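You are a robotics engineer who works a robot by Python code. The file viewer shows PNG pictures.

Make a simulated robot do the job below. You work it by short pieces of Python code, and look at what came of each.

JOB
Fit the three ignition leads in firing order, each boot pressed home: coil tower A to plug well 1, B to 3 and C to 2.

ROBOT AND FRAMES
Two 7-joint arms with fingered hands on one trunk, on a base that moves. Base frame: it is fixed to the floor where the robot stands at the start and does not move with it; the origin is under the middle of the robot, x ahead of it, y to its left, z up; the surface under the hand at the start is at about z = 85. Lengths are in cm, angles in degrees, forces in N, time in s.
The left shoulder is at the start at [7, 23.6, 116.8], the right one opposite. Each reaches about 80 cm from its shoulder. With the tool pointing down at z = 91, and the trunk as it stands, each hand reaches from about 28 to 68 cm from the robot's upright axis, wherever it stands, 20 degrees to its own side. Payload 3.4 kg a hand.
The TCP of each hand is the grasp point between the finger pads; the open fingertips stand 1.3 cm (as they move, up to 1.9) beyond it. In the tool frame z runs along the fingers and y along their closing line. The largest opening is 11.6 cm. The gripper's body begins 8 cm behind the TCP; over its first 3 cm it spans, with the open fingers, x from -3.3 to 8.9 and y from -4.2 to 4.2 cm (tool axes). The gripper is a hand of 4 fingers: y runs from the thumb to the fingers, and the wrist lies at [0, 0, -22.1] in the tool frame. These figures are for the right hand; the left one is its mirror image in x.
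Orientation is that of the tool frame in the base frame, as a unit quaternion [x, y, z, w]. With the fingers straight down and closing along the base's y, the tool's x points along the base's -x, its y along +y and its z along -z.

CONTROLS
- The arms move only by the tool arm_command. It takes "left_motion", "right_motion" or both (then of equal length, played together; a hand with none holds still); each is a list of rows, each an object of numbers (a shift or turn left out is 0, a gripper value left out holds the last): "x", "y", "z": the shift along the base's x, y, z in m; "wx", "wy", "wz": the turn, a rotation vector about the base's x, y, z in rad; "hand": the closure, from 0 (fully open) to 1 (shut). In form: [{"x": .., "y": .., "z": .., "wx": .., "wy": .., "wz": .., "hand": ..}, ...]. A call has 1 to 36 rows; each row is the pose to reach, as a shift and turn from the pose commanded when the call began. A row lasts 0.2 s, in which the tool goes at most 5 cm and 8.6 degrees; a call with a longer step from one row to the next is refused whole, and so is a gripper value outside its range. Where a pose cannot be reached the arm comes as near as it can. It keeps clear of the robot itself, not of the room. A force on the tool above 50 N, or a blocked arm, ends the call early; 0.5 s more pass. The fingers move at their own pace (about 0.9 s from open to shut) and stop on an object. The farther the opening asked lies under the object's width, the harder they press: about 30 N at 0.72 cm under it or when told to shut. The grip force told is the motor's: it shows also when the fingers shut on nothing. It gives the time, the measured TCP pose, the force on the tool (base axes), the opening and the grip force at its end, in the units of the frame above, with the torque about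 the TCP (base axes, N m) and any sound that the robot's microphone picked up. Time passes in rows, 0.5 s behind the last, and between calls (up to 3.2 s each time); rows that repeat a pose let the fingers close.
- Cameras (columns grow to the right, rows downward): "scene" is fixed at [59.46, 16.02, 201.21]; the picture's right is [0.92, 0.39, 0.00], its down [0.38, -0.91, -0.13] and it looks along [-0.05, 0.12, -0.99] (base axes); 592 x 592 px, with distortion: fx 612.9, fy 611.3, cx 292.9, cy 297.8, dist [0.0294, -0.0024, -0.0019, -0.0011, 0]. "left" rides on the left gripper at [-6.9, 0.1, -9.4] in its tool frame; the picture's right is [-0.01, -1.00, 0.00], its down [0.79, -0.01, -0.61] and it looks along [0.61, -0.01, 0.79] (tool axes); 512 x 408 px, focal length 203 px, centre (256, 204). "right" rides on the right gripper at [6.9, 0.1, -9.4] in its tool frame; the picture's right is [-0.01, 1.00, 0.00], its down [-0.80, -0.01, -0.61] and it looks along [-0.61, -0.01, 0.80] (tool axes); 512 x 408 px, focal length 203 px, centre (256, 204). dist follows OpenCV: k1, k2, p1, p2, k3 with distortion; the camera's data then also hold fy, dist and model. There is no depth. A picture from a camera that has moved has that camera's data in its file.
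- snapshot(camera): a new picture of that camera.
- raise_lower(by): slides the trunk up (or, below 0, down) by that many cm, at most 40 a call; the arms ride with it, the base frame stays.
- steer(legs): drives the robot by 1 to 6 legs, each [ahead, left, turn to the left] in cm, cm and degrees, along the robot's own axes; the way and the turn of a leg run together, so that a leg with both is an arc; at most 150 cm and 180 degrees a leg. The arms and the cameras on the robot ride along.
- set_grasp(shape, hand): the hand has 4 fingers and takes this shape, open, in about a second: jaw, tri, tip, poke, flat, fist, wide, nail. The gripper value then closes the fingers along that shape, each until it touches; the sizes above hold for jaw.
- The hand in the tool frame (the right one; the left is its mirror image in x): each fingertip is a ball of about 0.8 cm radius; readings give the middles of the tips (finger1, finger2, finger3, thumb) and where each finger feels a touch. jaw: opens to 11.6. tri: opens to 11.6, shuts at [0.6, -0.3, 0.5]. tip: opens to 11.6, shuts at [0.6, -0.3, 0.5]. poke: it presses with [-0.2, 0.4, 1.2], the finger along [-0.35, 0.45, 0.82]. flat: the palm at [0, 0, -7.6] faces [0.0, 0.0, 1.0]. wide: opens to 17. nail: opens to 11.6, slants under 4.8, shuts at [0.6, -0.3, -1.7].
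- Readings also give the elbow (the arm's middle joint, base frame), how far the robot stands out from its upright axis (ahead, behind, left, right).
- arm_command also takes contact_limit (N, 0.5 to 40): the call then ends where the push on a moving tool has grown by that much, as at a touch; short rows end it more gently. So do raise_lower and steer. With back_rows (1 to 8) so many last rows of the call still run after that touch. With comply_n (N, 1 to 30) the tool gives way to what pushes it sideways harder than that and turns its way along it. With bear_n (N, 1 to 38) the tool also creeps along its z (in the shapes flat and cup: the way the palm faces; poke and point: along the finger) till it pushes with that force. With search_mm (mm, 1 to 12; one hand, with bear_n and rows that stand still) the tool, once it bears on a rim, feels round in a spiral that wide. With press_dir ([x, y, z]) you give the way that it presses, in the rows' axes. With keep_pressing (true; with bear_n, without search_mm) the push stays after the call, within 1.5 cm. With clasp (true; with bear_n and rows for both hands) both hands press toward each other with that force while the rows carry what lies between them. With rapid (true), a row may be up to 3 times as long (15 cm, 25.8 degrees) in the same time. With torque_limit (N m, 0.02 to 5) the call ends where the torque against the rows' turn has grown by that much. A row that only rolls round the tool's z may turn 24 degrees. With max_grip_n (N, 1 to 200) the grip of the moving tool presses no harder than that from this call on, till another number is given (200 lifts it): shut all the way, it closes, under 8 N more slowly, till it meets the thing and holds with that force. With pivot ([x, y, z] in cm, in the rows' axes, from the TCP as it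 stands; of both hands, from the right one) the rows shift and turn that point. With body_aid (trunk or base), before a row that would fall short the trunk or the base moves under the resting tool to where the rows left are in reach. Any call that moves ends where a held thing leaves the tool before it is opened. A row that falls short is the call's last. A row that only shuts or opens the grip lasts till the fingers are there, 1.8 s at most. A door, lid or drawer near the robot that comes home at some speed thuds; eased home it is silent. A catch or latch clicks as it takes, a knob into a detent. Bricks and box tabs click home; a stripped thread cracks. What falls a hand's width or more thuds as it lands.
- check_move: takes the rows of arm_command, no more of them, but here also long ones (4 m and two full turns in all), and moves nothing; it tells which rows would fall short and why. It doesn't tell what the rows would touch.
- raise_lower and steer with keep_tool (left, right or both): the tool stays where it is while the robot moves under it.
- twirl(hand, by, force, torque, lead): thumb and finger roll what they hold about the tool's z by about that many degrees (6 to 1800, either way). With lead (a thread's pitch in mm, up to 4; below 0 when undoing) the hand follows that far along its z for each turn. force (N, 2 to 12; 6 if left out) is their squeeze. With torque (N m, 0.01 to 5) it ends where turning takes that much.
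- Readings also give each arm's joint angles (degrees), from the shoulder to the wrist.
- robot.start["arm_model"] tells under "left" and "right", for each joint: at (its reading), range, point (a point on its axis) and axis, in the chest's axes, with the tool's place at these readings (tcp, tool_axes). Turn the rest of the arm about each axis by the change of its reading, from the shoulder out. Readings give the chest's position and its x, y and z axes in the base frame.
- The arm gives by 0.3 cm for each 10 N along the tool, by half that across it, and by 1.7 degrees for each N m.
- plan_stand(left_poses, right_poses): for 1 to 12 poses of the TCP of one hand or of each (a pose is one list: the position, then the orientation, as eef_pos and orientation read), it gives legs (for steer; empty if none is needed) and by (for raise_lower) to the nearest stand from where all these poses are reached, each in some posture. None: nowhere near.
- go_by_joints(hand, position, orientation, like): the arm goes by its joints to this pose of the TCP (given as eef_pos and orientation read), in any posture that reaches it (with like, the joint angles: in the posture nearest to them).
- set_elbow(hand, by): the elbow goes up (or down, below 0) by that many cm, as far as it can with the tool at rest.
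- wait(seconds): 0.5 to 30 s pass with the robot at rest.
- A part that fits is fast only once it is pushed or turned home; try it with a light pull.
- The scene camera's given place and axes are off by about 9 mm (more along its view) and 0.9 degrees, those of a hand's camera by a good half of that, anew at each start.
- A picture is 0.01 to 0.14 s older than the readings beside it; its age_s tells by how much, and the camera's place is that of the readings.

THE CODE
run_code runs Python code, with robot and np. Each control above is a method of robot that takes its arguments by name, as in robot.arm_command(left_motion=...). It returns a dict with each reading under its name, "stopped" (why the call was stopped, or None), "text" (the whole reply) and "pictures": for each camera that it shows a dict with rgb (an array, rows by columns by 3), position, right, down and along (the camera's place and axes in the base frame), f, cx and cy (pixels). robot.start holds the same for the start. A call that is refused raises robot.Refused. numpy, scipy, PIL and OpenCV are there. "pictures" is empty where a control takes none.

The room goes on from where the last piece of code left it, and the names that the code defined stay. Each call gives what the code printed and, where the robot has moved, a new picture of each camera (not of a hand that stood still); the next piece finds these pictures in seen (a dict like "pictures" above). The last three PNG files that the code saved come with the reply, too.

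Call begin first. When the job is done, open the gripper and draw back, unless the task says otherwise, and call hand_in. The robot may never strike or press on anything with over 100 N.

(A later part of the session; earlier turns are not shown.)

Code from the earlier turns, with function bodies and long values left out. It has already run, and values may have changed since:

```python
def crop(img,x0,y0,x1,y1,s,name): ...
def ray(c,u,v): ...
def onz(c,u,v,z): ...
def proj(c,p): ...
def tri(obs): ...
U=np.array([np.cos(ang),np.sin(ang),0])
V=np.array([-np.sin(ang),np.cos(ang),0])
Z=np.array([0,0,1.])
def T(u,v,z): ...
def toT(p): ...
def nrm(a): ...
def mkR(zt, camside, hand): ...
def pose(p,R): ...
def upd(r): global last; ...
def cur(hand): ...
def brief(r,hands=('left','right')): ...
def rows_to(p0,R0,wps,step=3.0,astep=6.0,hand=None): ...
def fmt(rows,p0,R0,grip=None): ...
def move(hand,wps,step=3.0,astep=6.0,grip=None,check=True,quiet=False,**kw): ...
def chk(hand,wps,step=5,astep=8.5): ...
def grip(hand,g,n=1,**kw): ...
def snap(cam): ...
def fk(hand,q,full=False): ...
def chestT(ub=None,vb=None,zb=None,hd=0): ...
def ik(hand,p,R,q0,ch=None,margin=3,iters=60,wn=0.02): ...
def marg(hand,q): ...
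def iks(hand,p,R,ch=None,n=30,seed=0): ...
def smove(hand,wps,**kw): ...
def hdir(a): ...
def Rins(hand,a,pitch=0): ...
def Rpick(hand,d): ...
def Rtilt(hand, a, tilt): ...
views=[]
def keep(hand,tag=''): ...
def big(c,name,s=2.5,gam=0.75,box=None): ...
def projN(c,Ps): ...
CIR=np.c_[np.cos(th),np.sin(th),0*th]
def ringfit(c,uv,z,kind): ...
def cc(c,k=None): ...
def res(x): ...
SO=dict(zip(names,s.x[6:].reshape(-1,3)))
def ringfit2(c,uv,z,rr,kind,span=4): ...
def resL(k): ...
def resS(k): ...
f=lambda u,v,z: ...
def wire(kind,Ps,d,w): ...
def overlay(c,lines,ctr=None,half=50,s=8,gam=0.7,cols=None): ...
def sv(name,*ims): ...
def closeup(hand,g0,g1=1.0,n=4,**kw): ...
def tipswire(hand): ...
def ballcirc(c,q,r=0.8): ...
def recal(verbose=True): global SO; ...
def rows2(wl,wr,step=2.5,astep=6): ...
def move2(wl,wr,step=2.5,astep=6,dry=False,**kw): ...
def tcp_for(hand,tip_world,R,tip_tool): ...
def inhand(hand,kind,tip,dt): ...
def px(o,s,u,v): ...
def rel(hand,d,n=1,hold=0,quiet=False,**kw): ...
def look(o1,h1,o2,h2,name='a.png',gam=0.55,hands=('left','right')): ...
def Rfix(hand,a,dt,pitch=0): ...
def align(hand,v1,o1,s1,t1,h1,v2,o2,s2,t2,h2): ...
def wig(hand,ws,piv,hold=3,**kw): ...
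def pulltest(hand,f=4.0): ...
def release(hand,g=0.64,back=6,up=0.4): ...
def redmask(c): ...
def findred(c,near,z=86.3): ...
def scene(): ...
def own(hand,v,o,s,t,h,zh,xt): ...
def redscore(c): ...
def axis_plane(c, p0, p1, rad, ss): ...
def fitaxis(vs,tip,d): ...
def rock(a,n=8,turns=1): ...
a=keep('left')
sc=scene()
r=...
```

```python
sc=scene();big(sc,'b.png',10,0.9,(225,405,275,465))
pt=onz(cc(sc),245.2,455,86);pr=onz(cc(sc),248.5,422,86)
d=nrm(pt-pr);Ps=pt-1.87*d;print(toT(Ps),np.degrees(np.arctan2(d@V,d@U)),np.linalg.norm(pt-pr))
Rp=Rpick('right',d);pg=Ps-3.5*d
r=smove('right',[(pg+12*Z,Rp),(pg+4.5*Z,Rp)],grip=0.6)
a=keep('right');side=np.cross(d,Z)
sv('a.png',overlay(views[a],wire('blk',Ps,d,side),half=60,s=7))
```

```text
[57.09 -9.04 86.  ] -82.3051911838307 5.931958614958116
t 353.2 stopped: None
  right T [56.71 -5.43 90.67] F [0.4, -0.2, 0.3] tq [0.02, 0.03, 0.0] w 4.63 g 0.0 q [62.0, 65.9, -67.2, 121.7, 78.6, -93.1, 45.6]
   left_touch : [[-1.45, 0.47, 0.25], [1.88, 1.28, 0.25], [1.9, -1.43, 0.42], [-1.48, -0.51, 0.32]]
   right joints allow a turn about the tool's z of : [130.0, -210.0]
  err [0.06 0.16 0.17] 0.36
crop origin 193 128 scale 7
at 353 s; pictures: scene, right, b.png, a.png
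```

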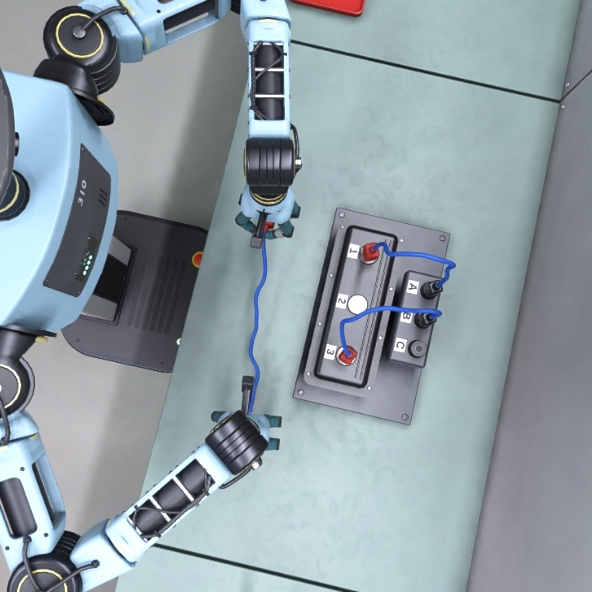

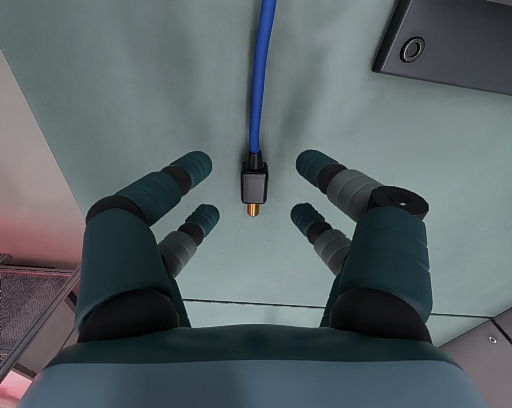

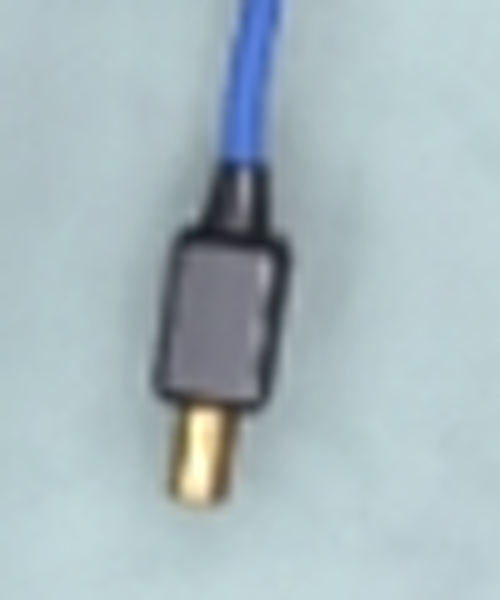

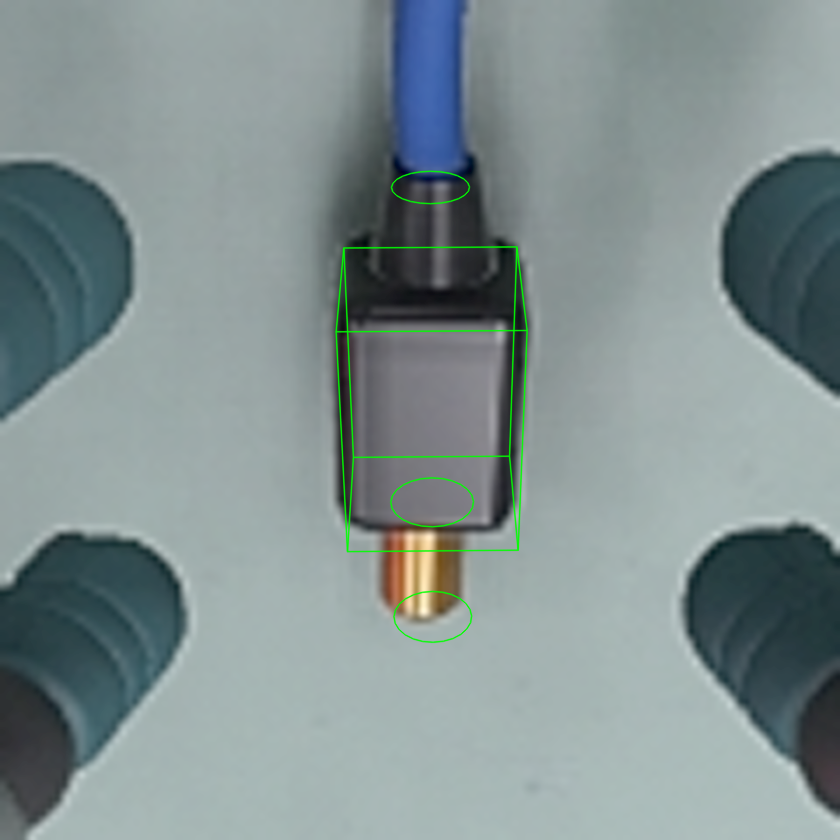

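```python
Ps=Ps-0.22*d-0.08*U;d=hdir(-83.8);side=np.cross(d,Z);Rp=Rpick('right',d);pg=Ps-3.45*d;pg[2]=86.42
r=smove('right',[(pg+2.2*Z,Rp)],grip=0.7)
r=smove('right',[(pg-0.08*U,Rp)],step=0.7,contact_limit=6)
e=pg-cur('right')[0]
if np.linalg.norm(e)>0.25: r=rel('right',e*0.7)
a=keep('right')
r=closeup('right',0.7)
b=keep('right')
W=wire('blk',Ps,d,side)
sv('a.png',overlay(views[a],W,half=60,s=6),overlay(views[b],W,half=60,s=6))
p,R=cur('right');tipR=R.inv().apply(Ps+1.87*d-p);print(tipR)
```

```text
t 354.0 stopped: None
  right T [56.42 -5.46 88.67] F [-0.3, 0.4, 0.2] tq [0.01, 0.0, -0.02] w 3.39 g 0.0 q [59.5, 65.8, -68.4, 120.8, 76.4, -90.5, 46.8]
   left_touch : [[-1.45, 0.41, 0.09], [1.85, 1.23, 0.28], [1.95, -1.45, 0.37], [-1.49, -0.5, 0.24]]
   right joints allow a turn about the tool's z of : [120.0, -220.0]
  err [-0.18 -0.1   0.05] 0.33
t 355.6 stopped: None
  right T [56.62 -5.39 86.38] F [-0.2, -0.7, -0.2] tq [0.0, -0.03, -0.01] w 3.42 g 0.0 q [57.4, 64.7, -69.9, 119.2, 73.7, -88.0, 46.5]
   left_touch : [[-1.59, 0.31, 0.14], [1.89, 1.15, 0.35], [1.94, -1.42, 0.36], [-1.47, -0.58, 0.19]]
   right joints allow a turn about the tool's z of : [130.0, -220.0]
  err [ 0.09  0.02 -0.04] 0.24
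t 357.4 stopped: None
  right T [56.59 -5.37 86.38] F [-0.3, 0.6, 0.0] tq [0.05, 0.03, 0.0] w 1.98 g 29.8 q [57.4, 64.8, -69.9, 119.3, 73.6, -88.0, 46.6]
   left_mean force : [-0.18, -0.09, -0.65]
   left_touch : [[-1.45, 0.43, 0.22], [1.93, 1.19, 0.31], [1.92, -1.4, 0.38], [-1.41, -0.5, 0.24]]
   right_mean force : [0.11, -0.08, -0.17]
   right_touch : [None, [-1.94, 1.12, 0.29], [-1.87, -1.12, 0.36], None]
   right joints allow a turn about the tool's z of : [130.0, -220.0]
[[1.84, 0.81, -0.04], [-1.87, 1.55, 0.28], [-1.95, -1.54, 0.42], [1.78, -1.18, 0.18]]
crop origin 193 161 scale 6
crop origin 194 161 scale 6
[-5.35  0.04  0.37]
at 358 s; pictures: scene, right, a.png
```

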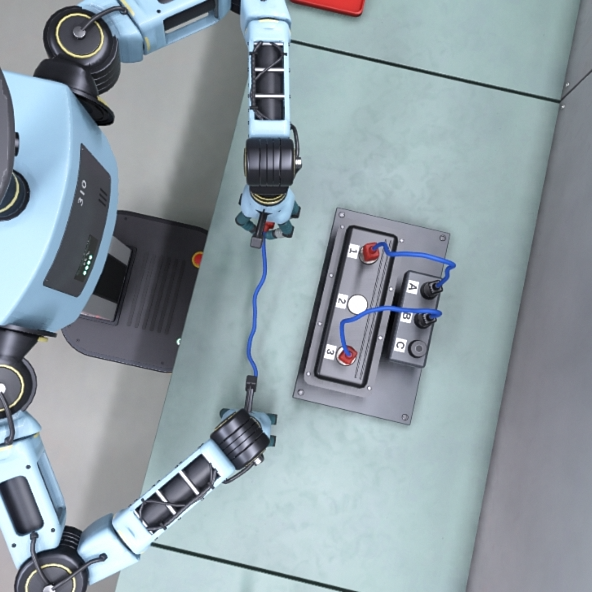

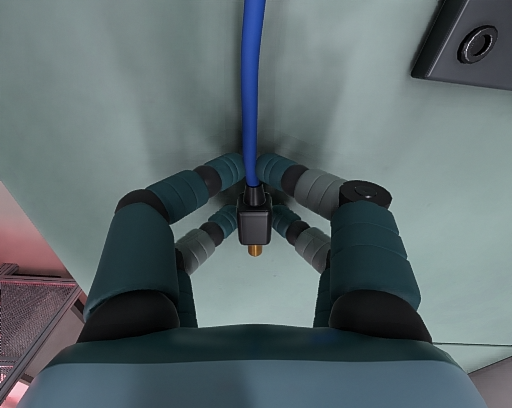

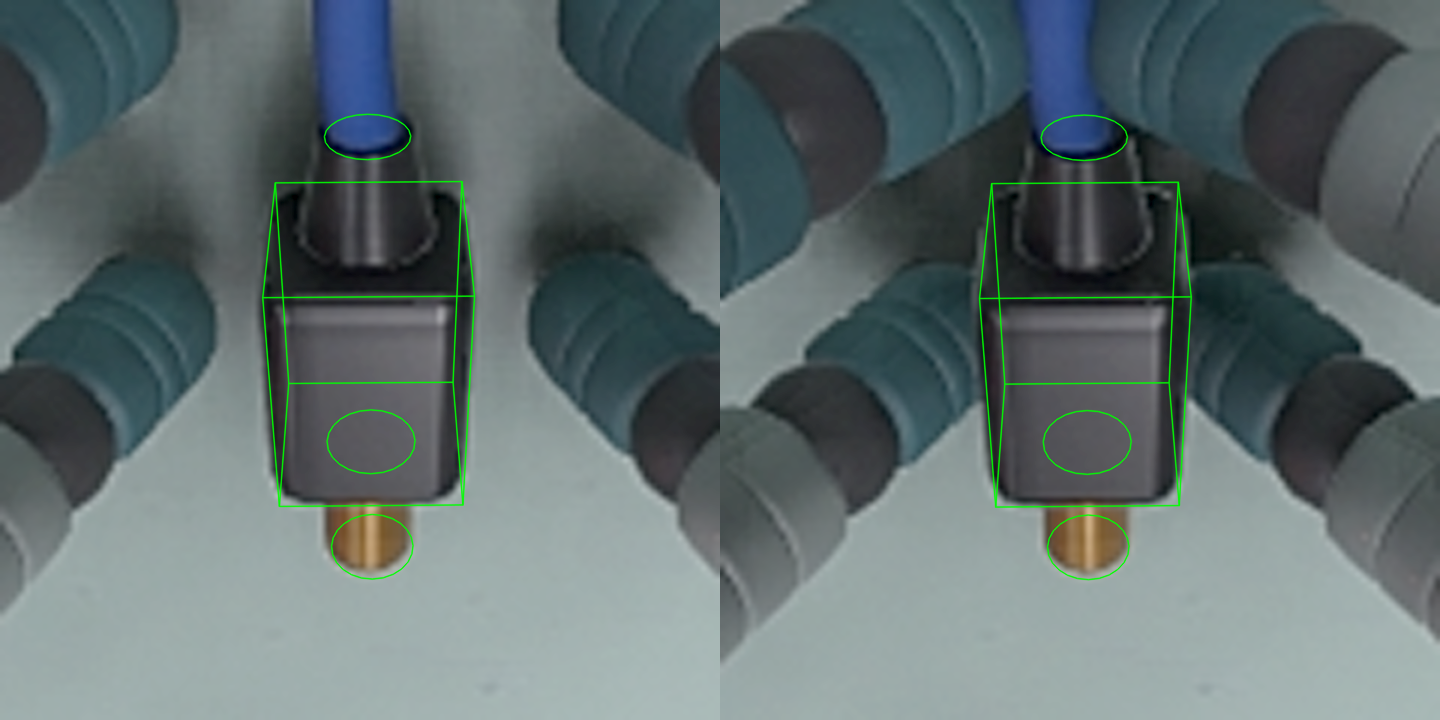

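```python
tipR=np.array([-5.28,0.04,0.4]);dR=nrm([-1,0.01,0])
r=move2([(T(52,28,96),None),(T(53,24,106),Rtilt('left',-80,45)),(T(58,15,112),Rtilt('left',-50,65))],
        [(T(56.6,-4.5,90),None),(T(60,-3,103),Rtilt('right',88,42)),(T(73,0,110),Rtilt('right',72,72))],step=1.5,astep=4)
if r: print(toT(np.array(r['left_elbow'])),toT(np.array(r['right_elbow'])))
```

```text
t 363.8 stopped: None
  left T [ 58.15  14.8  111.96] F [-0.9, -0.2, -0.7] tq [0.03, -0.03, 0.0] w 2.04 g 29.8 q [75.4, 42.0, -67.2, 139.1, 45.1, -60.4, 141.2]
  right T [ 72.83   0.06 109.89] F [1.0, -0.9, -0.5] tq [0.03, 0.03, -0.02] w 1.98 g 30.0 q [58.3, 61.7, -47.5, 88.1, 134.9, -60.3, 26.8]
   left_touch : [[-1.42, 0.47, 0.16], [1.91, 1.23, 0.28], [1.84, -1.44, 0.38], [-1.5, -0.45, 0.22]]
   right_touch : [None, [-1.95, 1.09, 0.34], [-1.87, -1.06, 0.33], None]
   left joints allow a turn about the tool's z of : [360.0, -80.0]
   right joints allow a turn about the tool's z of : [160.0, -210.0]
[ 44.66  59.71 112.58] [ 37.04 -27.19 111.18]
at 364 s; pictures: scene, right, left
```

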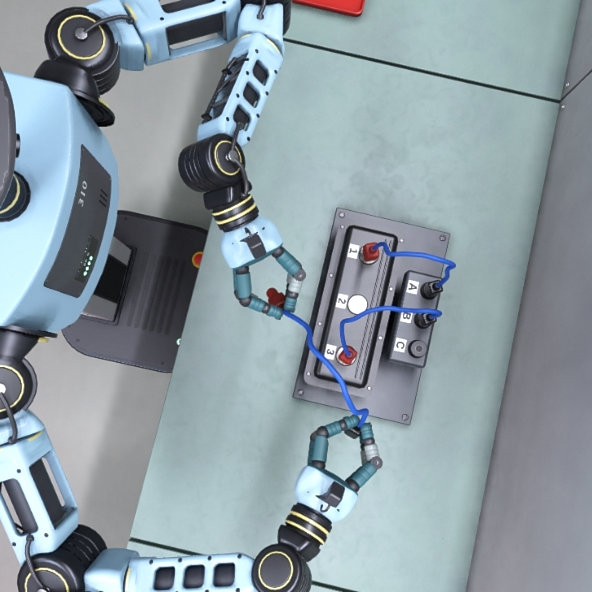

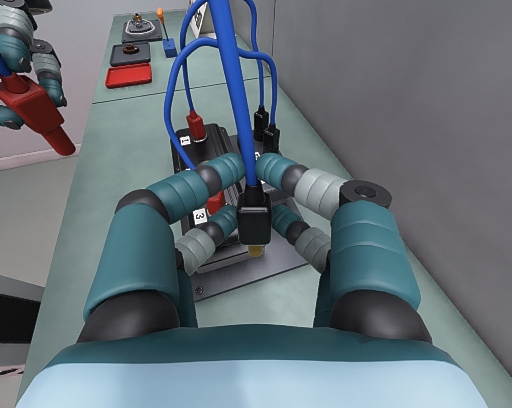

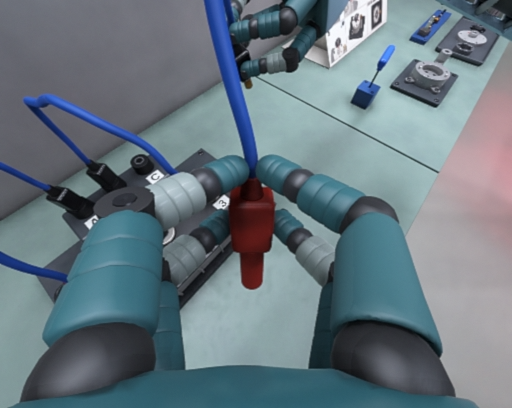

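```python
RC=Rfix('right',68,dR);pC=tcp_for('right',SO['C']+T(0.1,0,-0.1)+1.5*Z,RC,tipR)
h=hdir(68)
r=move2([(T(60,14,111),Rtilt('left',-48,66)),(T(61,14,110),Rtilt('left',-48,68)),(None,None)],
        [(pC-7*h+4*Z,RC),(pC-1*h+2*Z,RC),(pC,RC)],step=1.2,astep=3)
if r:
    print(toT(np.array(r['left_elbow'])),toT(np.array(r['right_elbow'])))
    j1=keep('right');j2=keep('left')
    W=inhand('right','blk',tipR,dR)+[SO['C']+0.62*np.vstack([CIR,CIR[:1]])]
    sv('a.png',overlay(views[j1],W,half=50,s=7),overlay(views[j2],W,half=35,s=10))
```

```text
t 368.2 stopped: None
  left T [ 61.03  14.01 110.04] F [-1.0, -0.1, -0.8] tq [0.02, 0.0, -0.01] w 2.03 g 30.2 q [70.9, 40.5, -70.4, 135.3, 34.3, -56.4, 142.7]
  right T [ 82.44  13.84 102.93] F [1.0, 0.2, -0.3] tq [0.01, -0.02, -0.02] w 2.0 g 30.1 q [52.2, 28.1, -46.6, 62.3, 138.7, -47.1, 3.4]
   left_touch : [[-1.43, 0.45, 0.23], [1.89, 1.25, 0.24], [1.85, -1.37, 0.37], [-1.48, -0.48, 0.19]]
   right_touch : [None, [-1.91, 1.1, 0.33], [-1.89, -1.11, 0.28], None]
   left joints allow a turn about the tool's z of : [360.0, -80.0]
   right joints allow a turn about the tool's z of : [180.0, -180.0]
[ 44.91  58.82 110.93] [ 44.74 -15.11 103.3 ]
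crop origin 205 184 scale 7
crop origin 99 118 scale 10
at 368 s; pictures: scene, right, left, a.png
```

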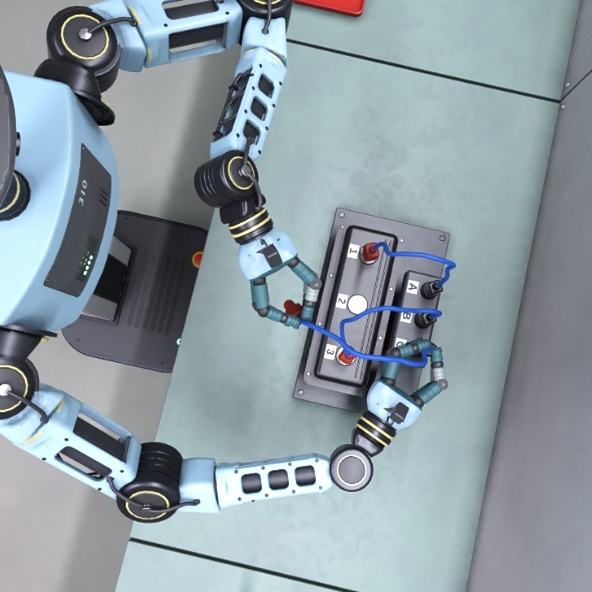

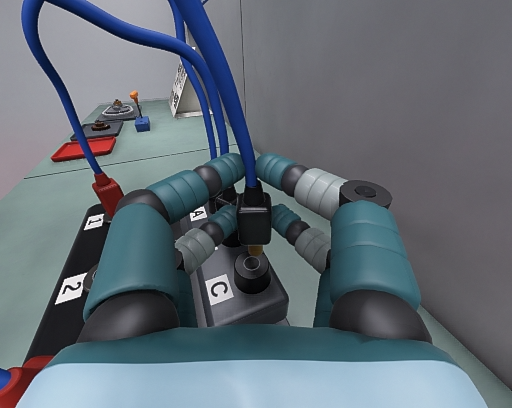

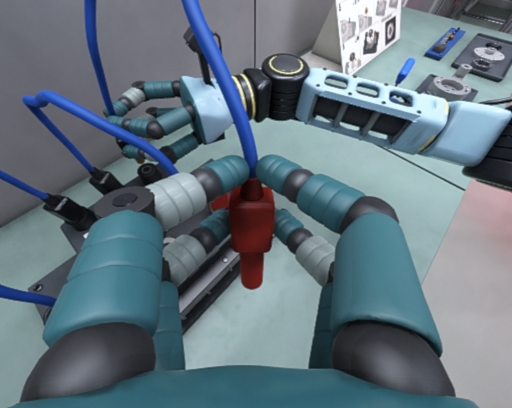

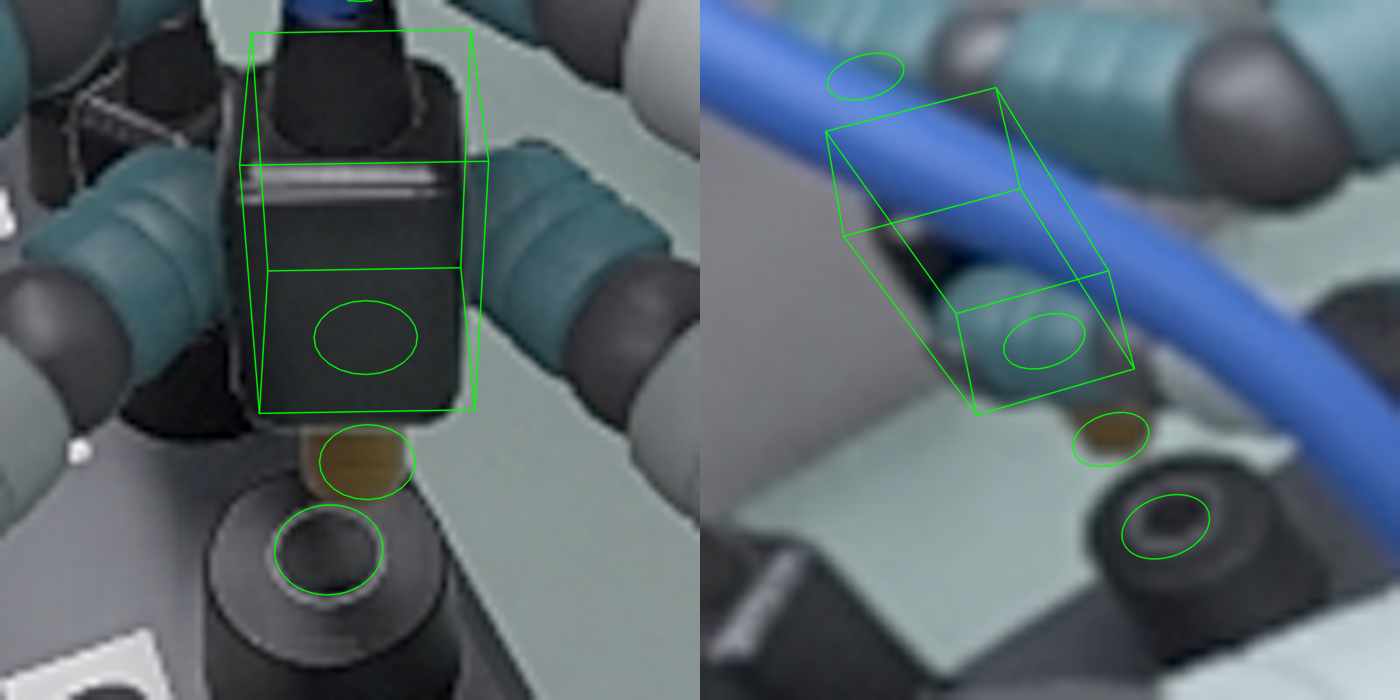

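```python
tp,ho=align('right',j1,(205,184),7,(355,465),(327,555),j2,(99,118),10,(1113,428),(1171,516))
tp2,ho2=own('right',j1,(205,184),7,(355,465),(327,555),96.12,-5.3)
r=rel('right',((ho-tp)+(ho2-tp2))/2+0.55*Z,n=3,hold=1)
j1,j2=look((255,251),25,(144,166),17,hands=('right','left'))
```

```text
tip [82.43 14.1  97.87] hole [82.09 14.19 96.35] [0.05, 0.05] [0.03, 0.03] d [-0.34  0.09 -1.52] tip in tool [-5.07 -0.07  0.23]
tip [82.46 14.23 97.63] hole [82.13 14.33 96.12] d [-0.33  0.1  -1.51] tip in tool [-5.3  -0.09  0.36]
t 370.0 stopped None [ 82.01  13.93 101.84] F [-0.05  0.31 -0.1 ] tq [0.02, 0.01, -0.02] w 2.0 30.3
    right_touch : [None, [-1.92, 1.09, 0.29], [-1.93, -1.02, 0.31], None]
crop origin 230 226 scale 14.0
crop origin 127 149 scale 20.58823529411765
at 370 s; pictures: scene, right, a.png
```

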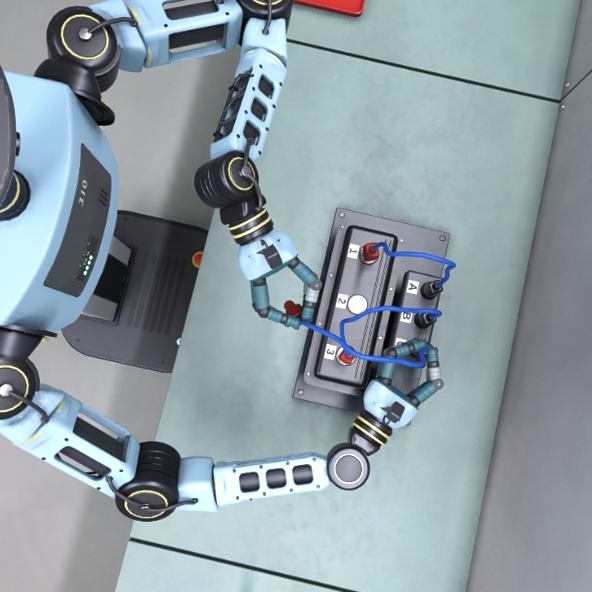

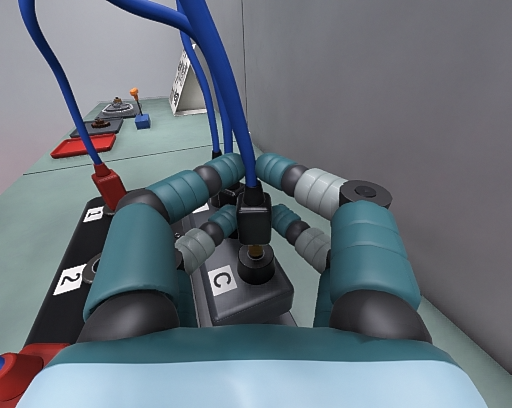

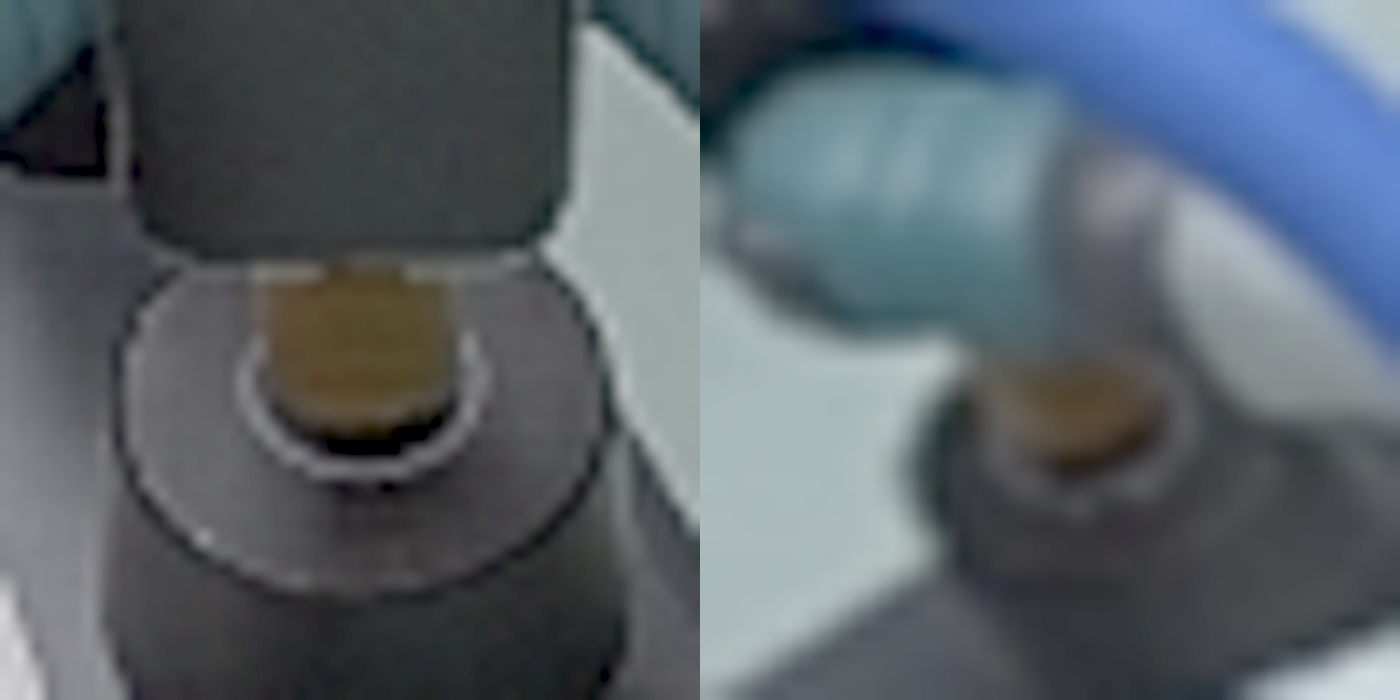

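```python
r=rel('right',0.03*hdir(-22)+0.04*hdir(68))
r=rel('right',-1.0*Z,n=8,contact_limit=5)
j1,j2=look((255,251),25,(144,166),17,hands=('right','left'))
```

```text
t 370.6 stopped None [ 82.01  13.94 101.85] F [ 1.08 -0.19  0.5 ] tq [0.02, 0.0, -0.02] w 2.0 30.0
    right_touch : [None, [-1.94, 1.19, 0.28], [-1.93, -1.05, 0.27], None]
t 372.7 stopped None [ 82.01  13.91 101.02] F [ 0.49 -1.3   1.8 ] tq [0.05, 0.01, 0.01] w 2.0 29.9
    right_touch : [None, [-1.89, 1.11, 0.26], [-1.81, -1.11, 0.37], None]
crop origin 230 226 scale 14.0
crop origin 127 149 scale 20.58823529411765
at 373 s; pictures: scene, right, a.png
```

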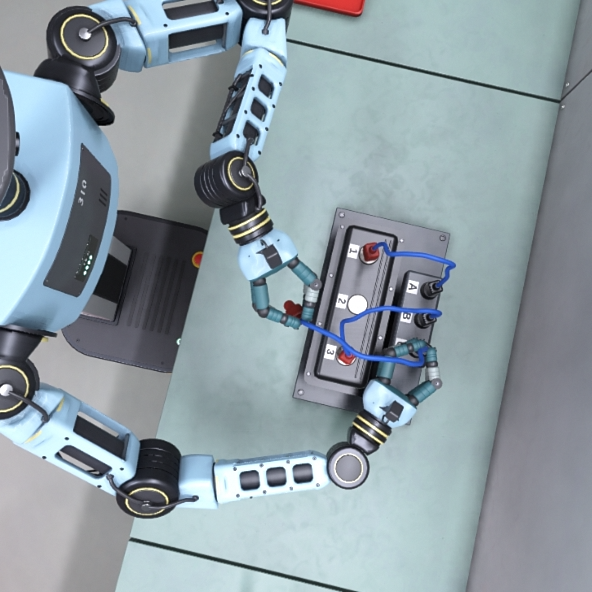

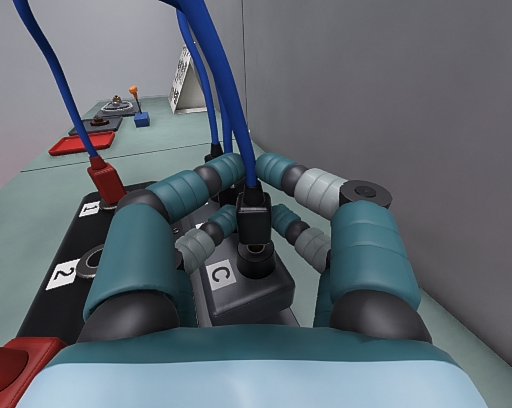

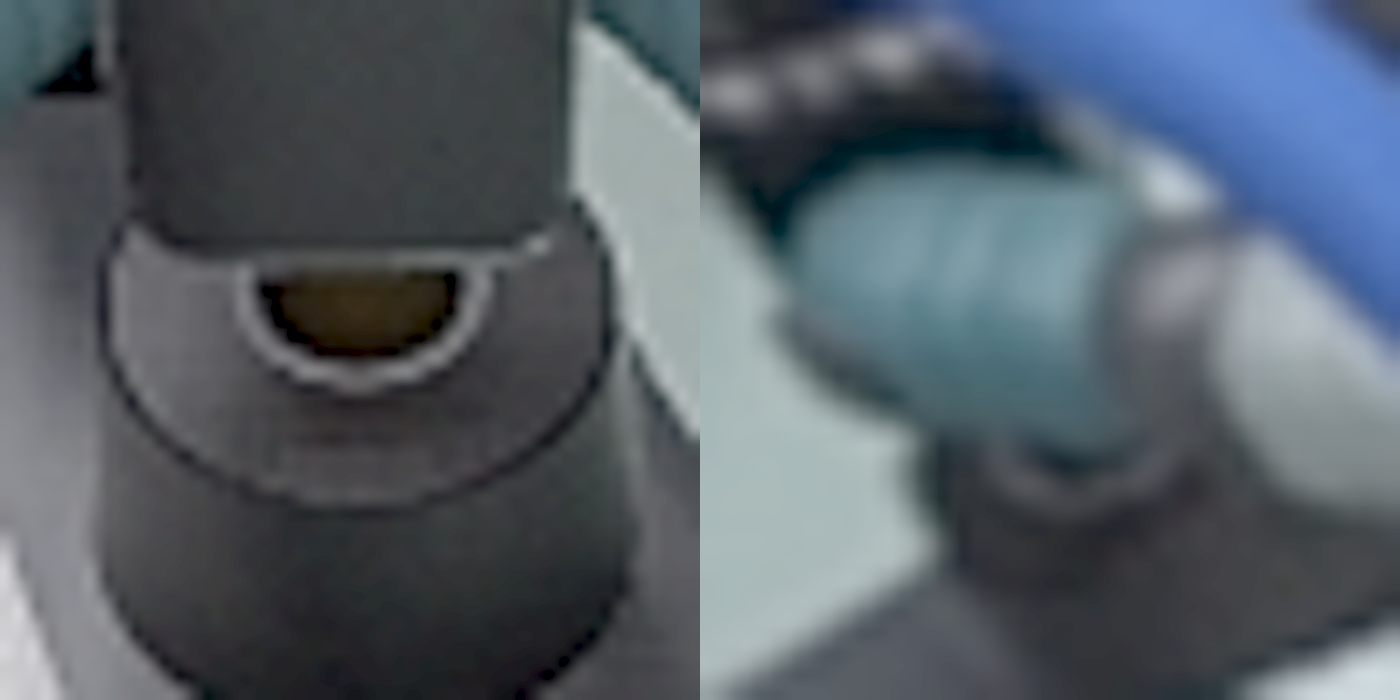

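```python
r=rel('right',-1.5*Z,n=9,contact_limit=9)
a=keep('right')
r=rel('right',T(0,0,0),n=14,bear_n=30,press_dir=[0,0,-1])
b=keep('right')
sv('a.png',*[overlay(views[i],[],ctr=(255,235),half=35,s=10,gam=0.55) for i in(a,b)])
```

```text
t 375.0 stopped stopped in row 9 (right hand): the force on the tool changed by as much as was asked; the commanded pose now lies on the row's line, as far along as the tool got [ 82.02  14.11 100.26] F [ 0.11 -0.53  1.5 ] tq [0.0, -0.02, 0.02] w 2.0 29.3
    right_touch : [None, [-1.89, 1.13, 0.34], [-1.8, -1.03, 0.36], None]
    stopped in row 9 (right hand) : the force on the tool changed by as much as was asked; the commanded pose now lies on the row's line, as far along as the tool got
t 378.0 stopped None [82.04 14.07 99.53] F [ 4.52 -0.87 29.4 ] tq [0.08, -0.06, 0.0] w 1.99 30.3
    right_mean force : [3.71, 0.22, 22.61]
    right_touch : [None, [-1.96, 1.03, 0.23], [-1.91, -1.09, 0.36], None]
    heard : snap
crop origin 220 200 scale 10
crop origin 220 200 scale 10
at 378 s; pictures: scene, right, a.png
```

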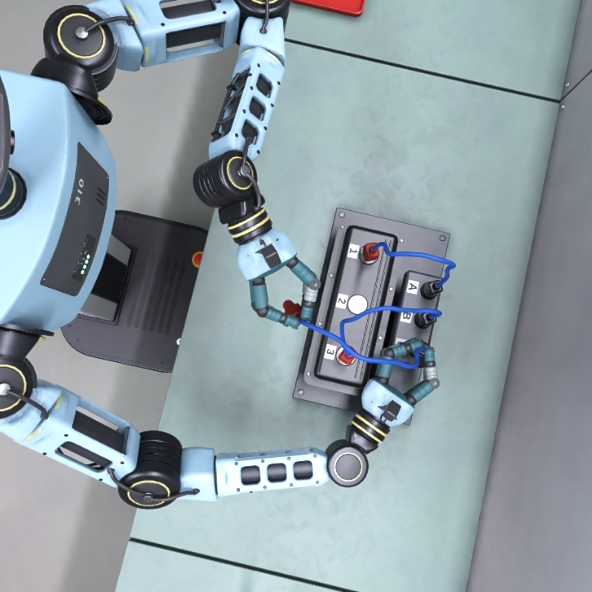

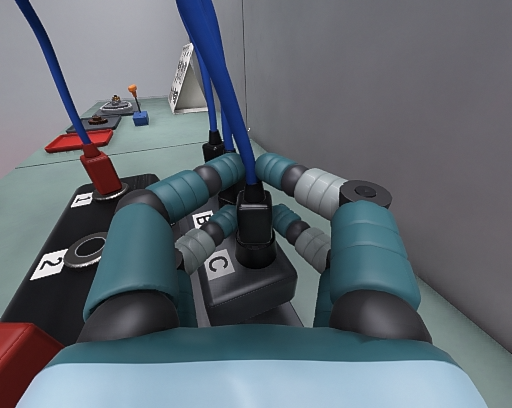

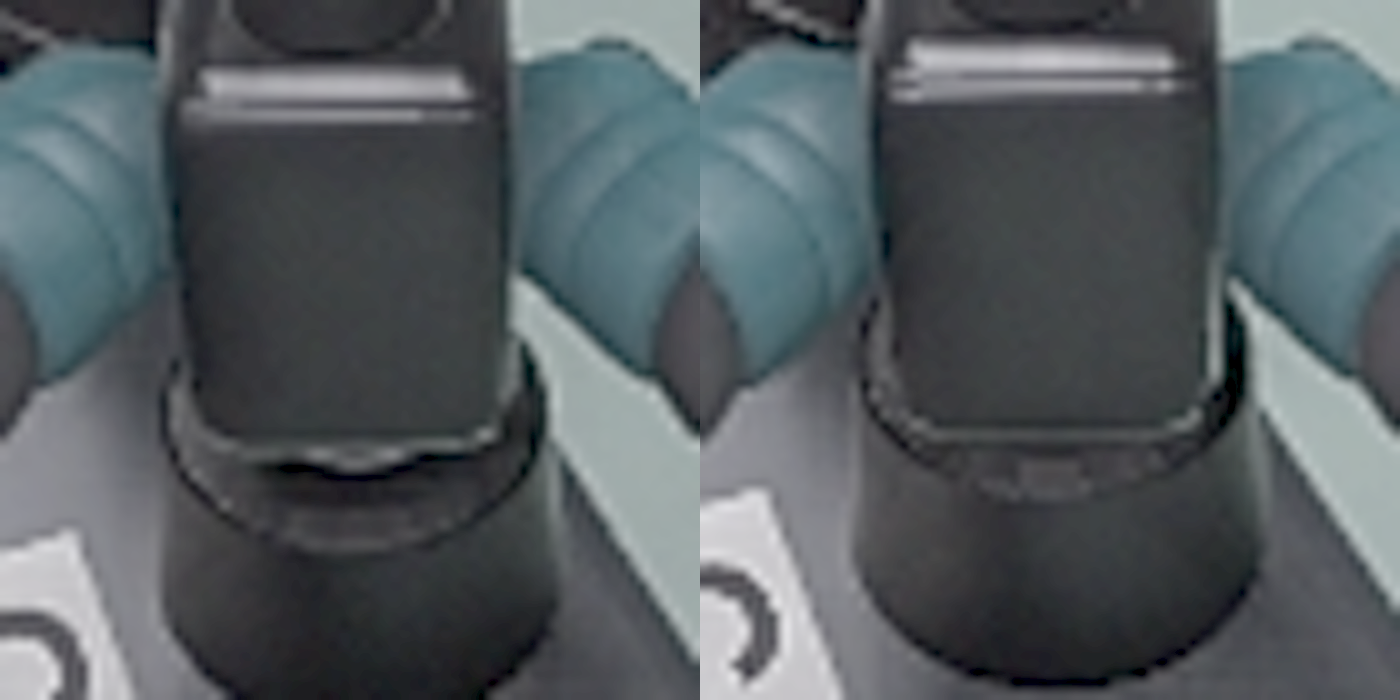

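```python
pulltest('right')
r=release('right',g=0.68,back=7,up=0.8)
r=smove('right',[(T(79.5,0,101),Rtilt('right',78,78))],step=2,astep=3)
r=grip('right',0.1,2)
```

```text
z 99.57 F [1.6, 0.9, 20.5] None
  z 99.81 F [0.1, 0.5, 11.8] None
  z 99.82 F [3.0, 1.0, 8.0] None
  z 99.85 F [3.0, 1.8, 3.8] None
  z 99.86 F [3.1, -0.5, 0.6] None
  z 99.76 F [0.7, 1.2, -1.8] None
  z 99.79 F [0.3, 1.7, -7.4] None
  back z 99.76 F [1.6, 0.2, -0.6]
opened 3.57 [-0.3, 0.0, 0.0] None
t 388.7 stopped: None
  right T [ 79.17   7.57 100.47] F [-0.3, 0.1, 0.5] tq [-0.02, -0.04, -0.02] w 3.58 g 0.2 q [42.7, 36.0, -39.1, 68.5, 139.3, -52.4, 1.5]
   left_touch : [[-1.45, 0.38, 0.22], [1.9, 1.17, 0.33], [1.92, -1.44, 0.44], [-1.37, -0.48, 0.28]]
   right joints allow a turn about the tool's z of : [180.0, -180.0]
  err [-0.09  0.02 -0.04] 0.28
t 391.2 stopped: None
  right T [ 79.71  -0.07 100.92] F [-0.1, 0.3, 0.6] tq [-0.01, -0.02, 0.01] w 3.6 g 0.1 q [60.3, 36.4, -45.9, 45.2, 133.5, -78.4, 2.0]
   left_touch : [[-1.42, 0.39, 0.21], [1.86, 1.16, 0.28], [1.88, -1.39, 0.37], [-1.39, -0.51, 0.23]]
   right joints allow a turn about the tool's z of : [180.0, -180.0]
  err [ 0.22 -0.03 -0.08] 0.3
at 392 s; pictures: scene, right
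```

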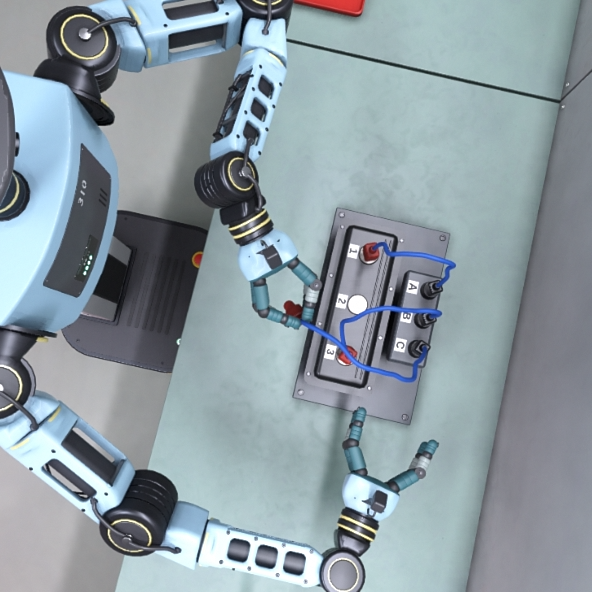

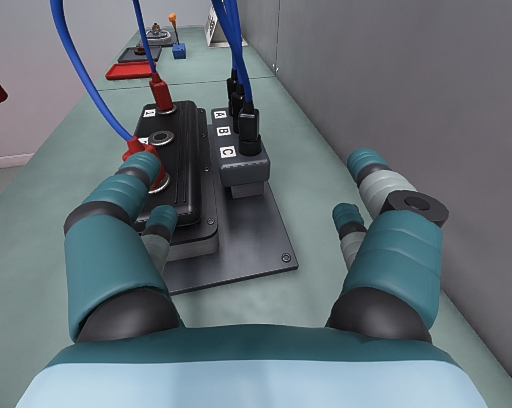

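```python
from scipy.ndimage import distance_transform_edt
def bluemask(c):
    im=c['rgb'].astype(float);return (im[...,2]>1.6*im[...,0]+10)&(im[...,2]>1.3*im[...,1])
sc=scene();big(sc,'a.png',6,0.9,(280,220,470,400))
a=keep('right');b=keep('left')
use=[views[a],views[b],views[j1-2] if views[j1-2]['hand']=='right' else views[j1]]
for uv in [(346,345),(343,336),(342,327),(345,321),(355,317),(366,313),(380,310),(395,309),(410,311),(425,313),(438,313)]:
    out=[]
    for z in np.arange(99,122,0.25):
        p=onz(cc(sc),*uv,z);n=0;tot=0
        for c in use:
            q=proj(cc(c),p)
            if 0<=q[0]<511 and 0<=q[1]<407:
                tot+=1;n+=bluemask(c)[int(round(q[1])),int(round(q[0]))]
        if n>=2:out.append(z)
    print(uv,out, toT(onz(cc(sc),*uv,np.median(out))) if out else '')
```

```text
(346, 345) [] 
(343, 336) [] 
(342, 327) [] 
(345, 321) [np.float64(107.25), np.float64(107.5), np.float64(107.75), np.float64(108.0)] [ 68.28  14.93 107.62]
(355, 317) [] 
(366, 313) [] 
(380, 310) [] 
(395, 309) [] 
(410, 311) [] 
(425, 313) [np.float64(106.75), np.float64(107.25), np.float64(109.75), np.float64(110.0), np.float64(110.25)] [ 79.44  18.54 109.75]
(438, 313) [np.float64(104.5), np.float64(104.75), np.float64(105.0), np.float64(105.25), np.float64(105.5), np.float64(105.75), np.float64(106.0), np.float64(106.25), np.float64(106.5), np.float64(106.75), np.float64(107.0), np.float64(107.25), np.float64(107.5), np.float64(107.75), np.float64(108.0), np.float64(108.25), np.float64(108.5), np.float64(108.75), np.float64(109.0), np.float64(109.25), np.float64(109.5)] [ 81.92  19.38 107.  ]
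at 392 s; pictures: a.png
```

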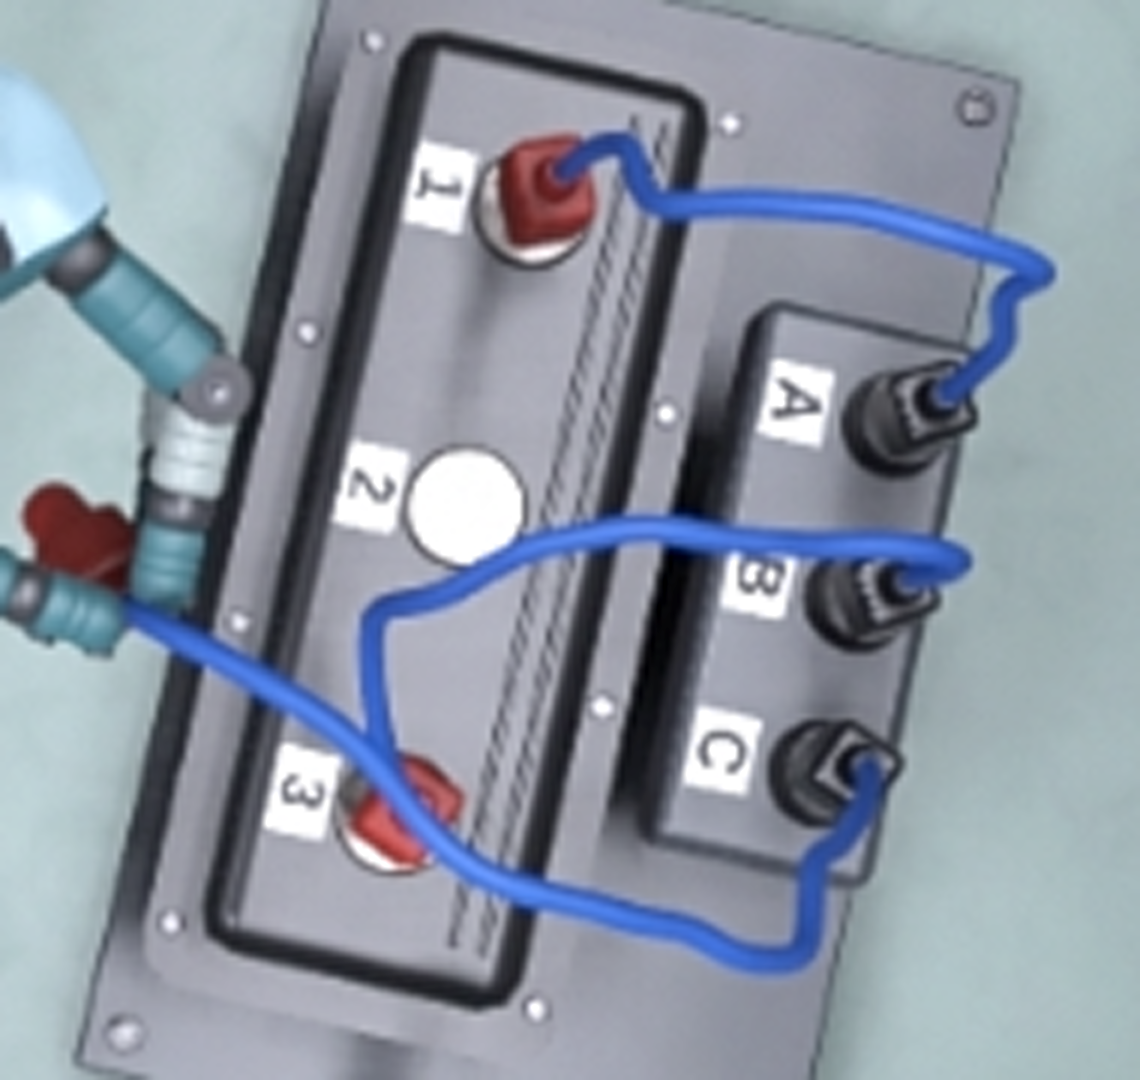

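```python
tipL=np.array([8.0,-0.05,0.38]);dL=nrm([1,0.008,0])
R2=Rfix('left',-17,dL);p2=tcp_for('left',SO['w2']+1.5*Z,R2,tipL)
r=smove('left',[(T(62,22,110),Rtilt('left',-38,75)),(T(66,22,108),Rtilt('left',-22,86)),(p2+1.5*Z,R2),(p2,R2)],step=1.0,astep=3)
if r:
    print(toT(np.array(r['left_elbow'])))
    j1=keep('left');j2=keep('right')
    W=inhand('left','red',tipL,dL)+[SO['w2']+0.95*np.vstack([CIR,CIR[:1]]),SO['w2']+1.68*np.vstack([CIR,CIR[:1]])]
    sv('a.png',overlay(views[j1],W,half=70,s=5),overlay(views[j2],W,half=50,s=7))
```

```text
NOT MOVED: left hand would fall short: row 2 (row 2: joint 4 at its end (1 is at the shoulder); short by 0.4 cm and 1.0 degrees; another posture of the arm reaches the last pose; with body_aid the robot looks for a place from which the rows are in reach)
left fingertips at the last pose, as now bent (base frame): [[66.1, 32.4, 106.0], [66.4, 33.1, 102.2], [66.0, 29.6, 102.2], [65.8, 30.5, 106.0]]
at 392 s; pictures: scene
```

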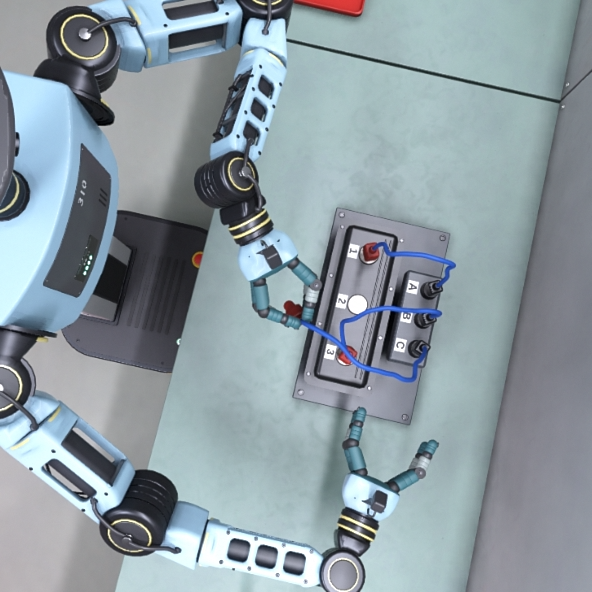

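```python
r=smove('left',[(T(63,21,109),Rtilt('left',-45,80)),(T(67,21.5,107),Rtilt('left',-28,88)),(p2+1.5*Z,R2),(p2,R2)],step=1.0,astep=3)
if r:
    print(toT(np.array(r['left_elbow'])))
    j1=keep('left');j2=keep('right')
    W=inhand('left','red',tipL,dL)+[SO['w2']+0.95*np.vstack([CIR,CIR[:1]]),SO['w2']+1.68*np.vstack([CIR,CIR[:1]])]
    sv('a.png',overlay(views[j1],W,half=70,s=5),overlay(views[j2],W,half=50,s=7))
```

```text
t 397.7 stopped: None
  left T [ 70.23  19.82 103.99] F [-0.5, 0.6, -0.5] tq [0.01, -0.03, 0.0] w 2.0 g 30.4 q [25.6, 24.8, -54.9, 121.6, -34.4, -53.1, 152.6]
   left_touch : [[-1.31, 0.46, 0.24], [1.87, 1.23, 0.35], [1.92, -1.48, 0.45], [-1.44, -0.54, 0.27]]
   left joints allow a turn about the tool's z of : [360.0, -70.0]
  err [-0.04 -0.06  0.05] 0.26
[35.89 52.53 94.58]
crop origin 181 187 scale 5
crop origin 99 59 scale 7
at 398 s; pictures: scene, left, a.png
```

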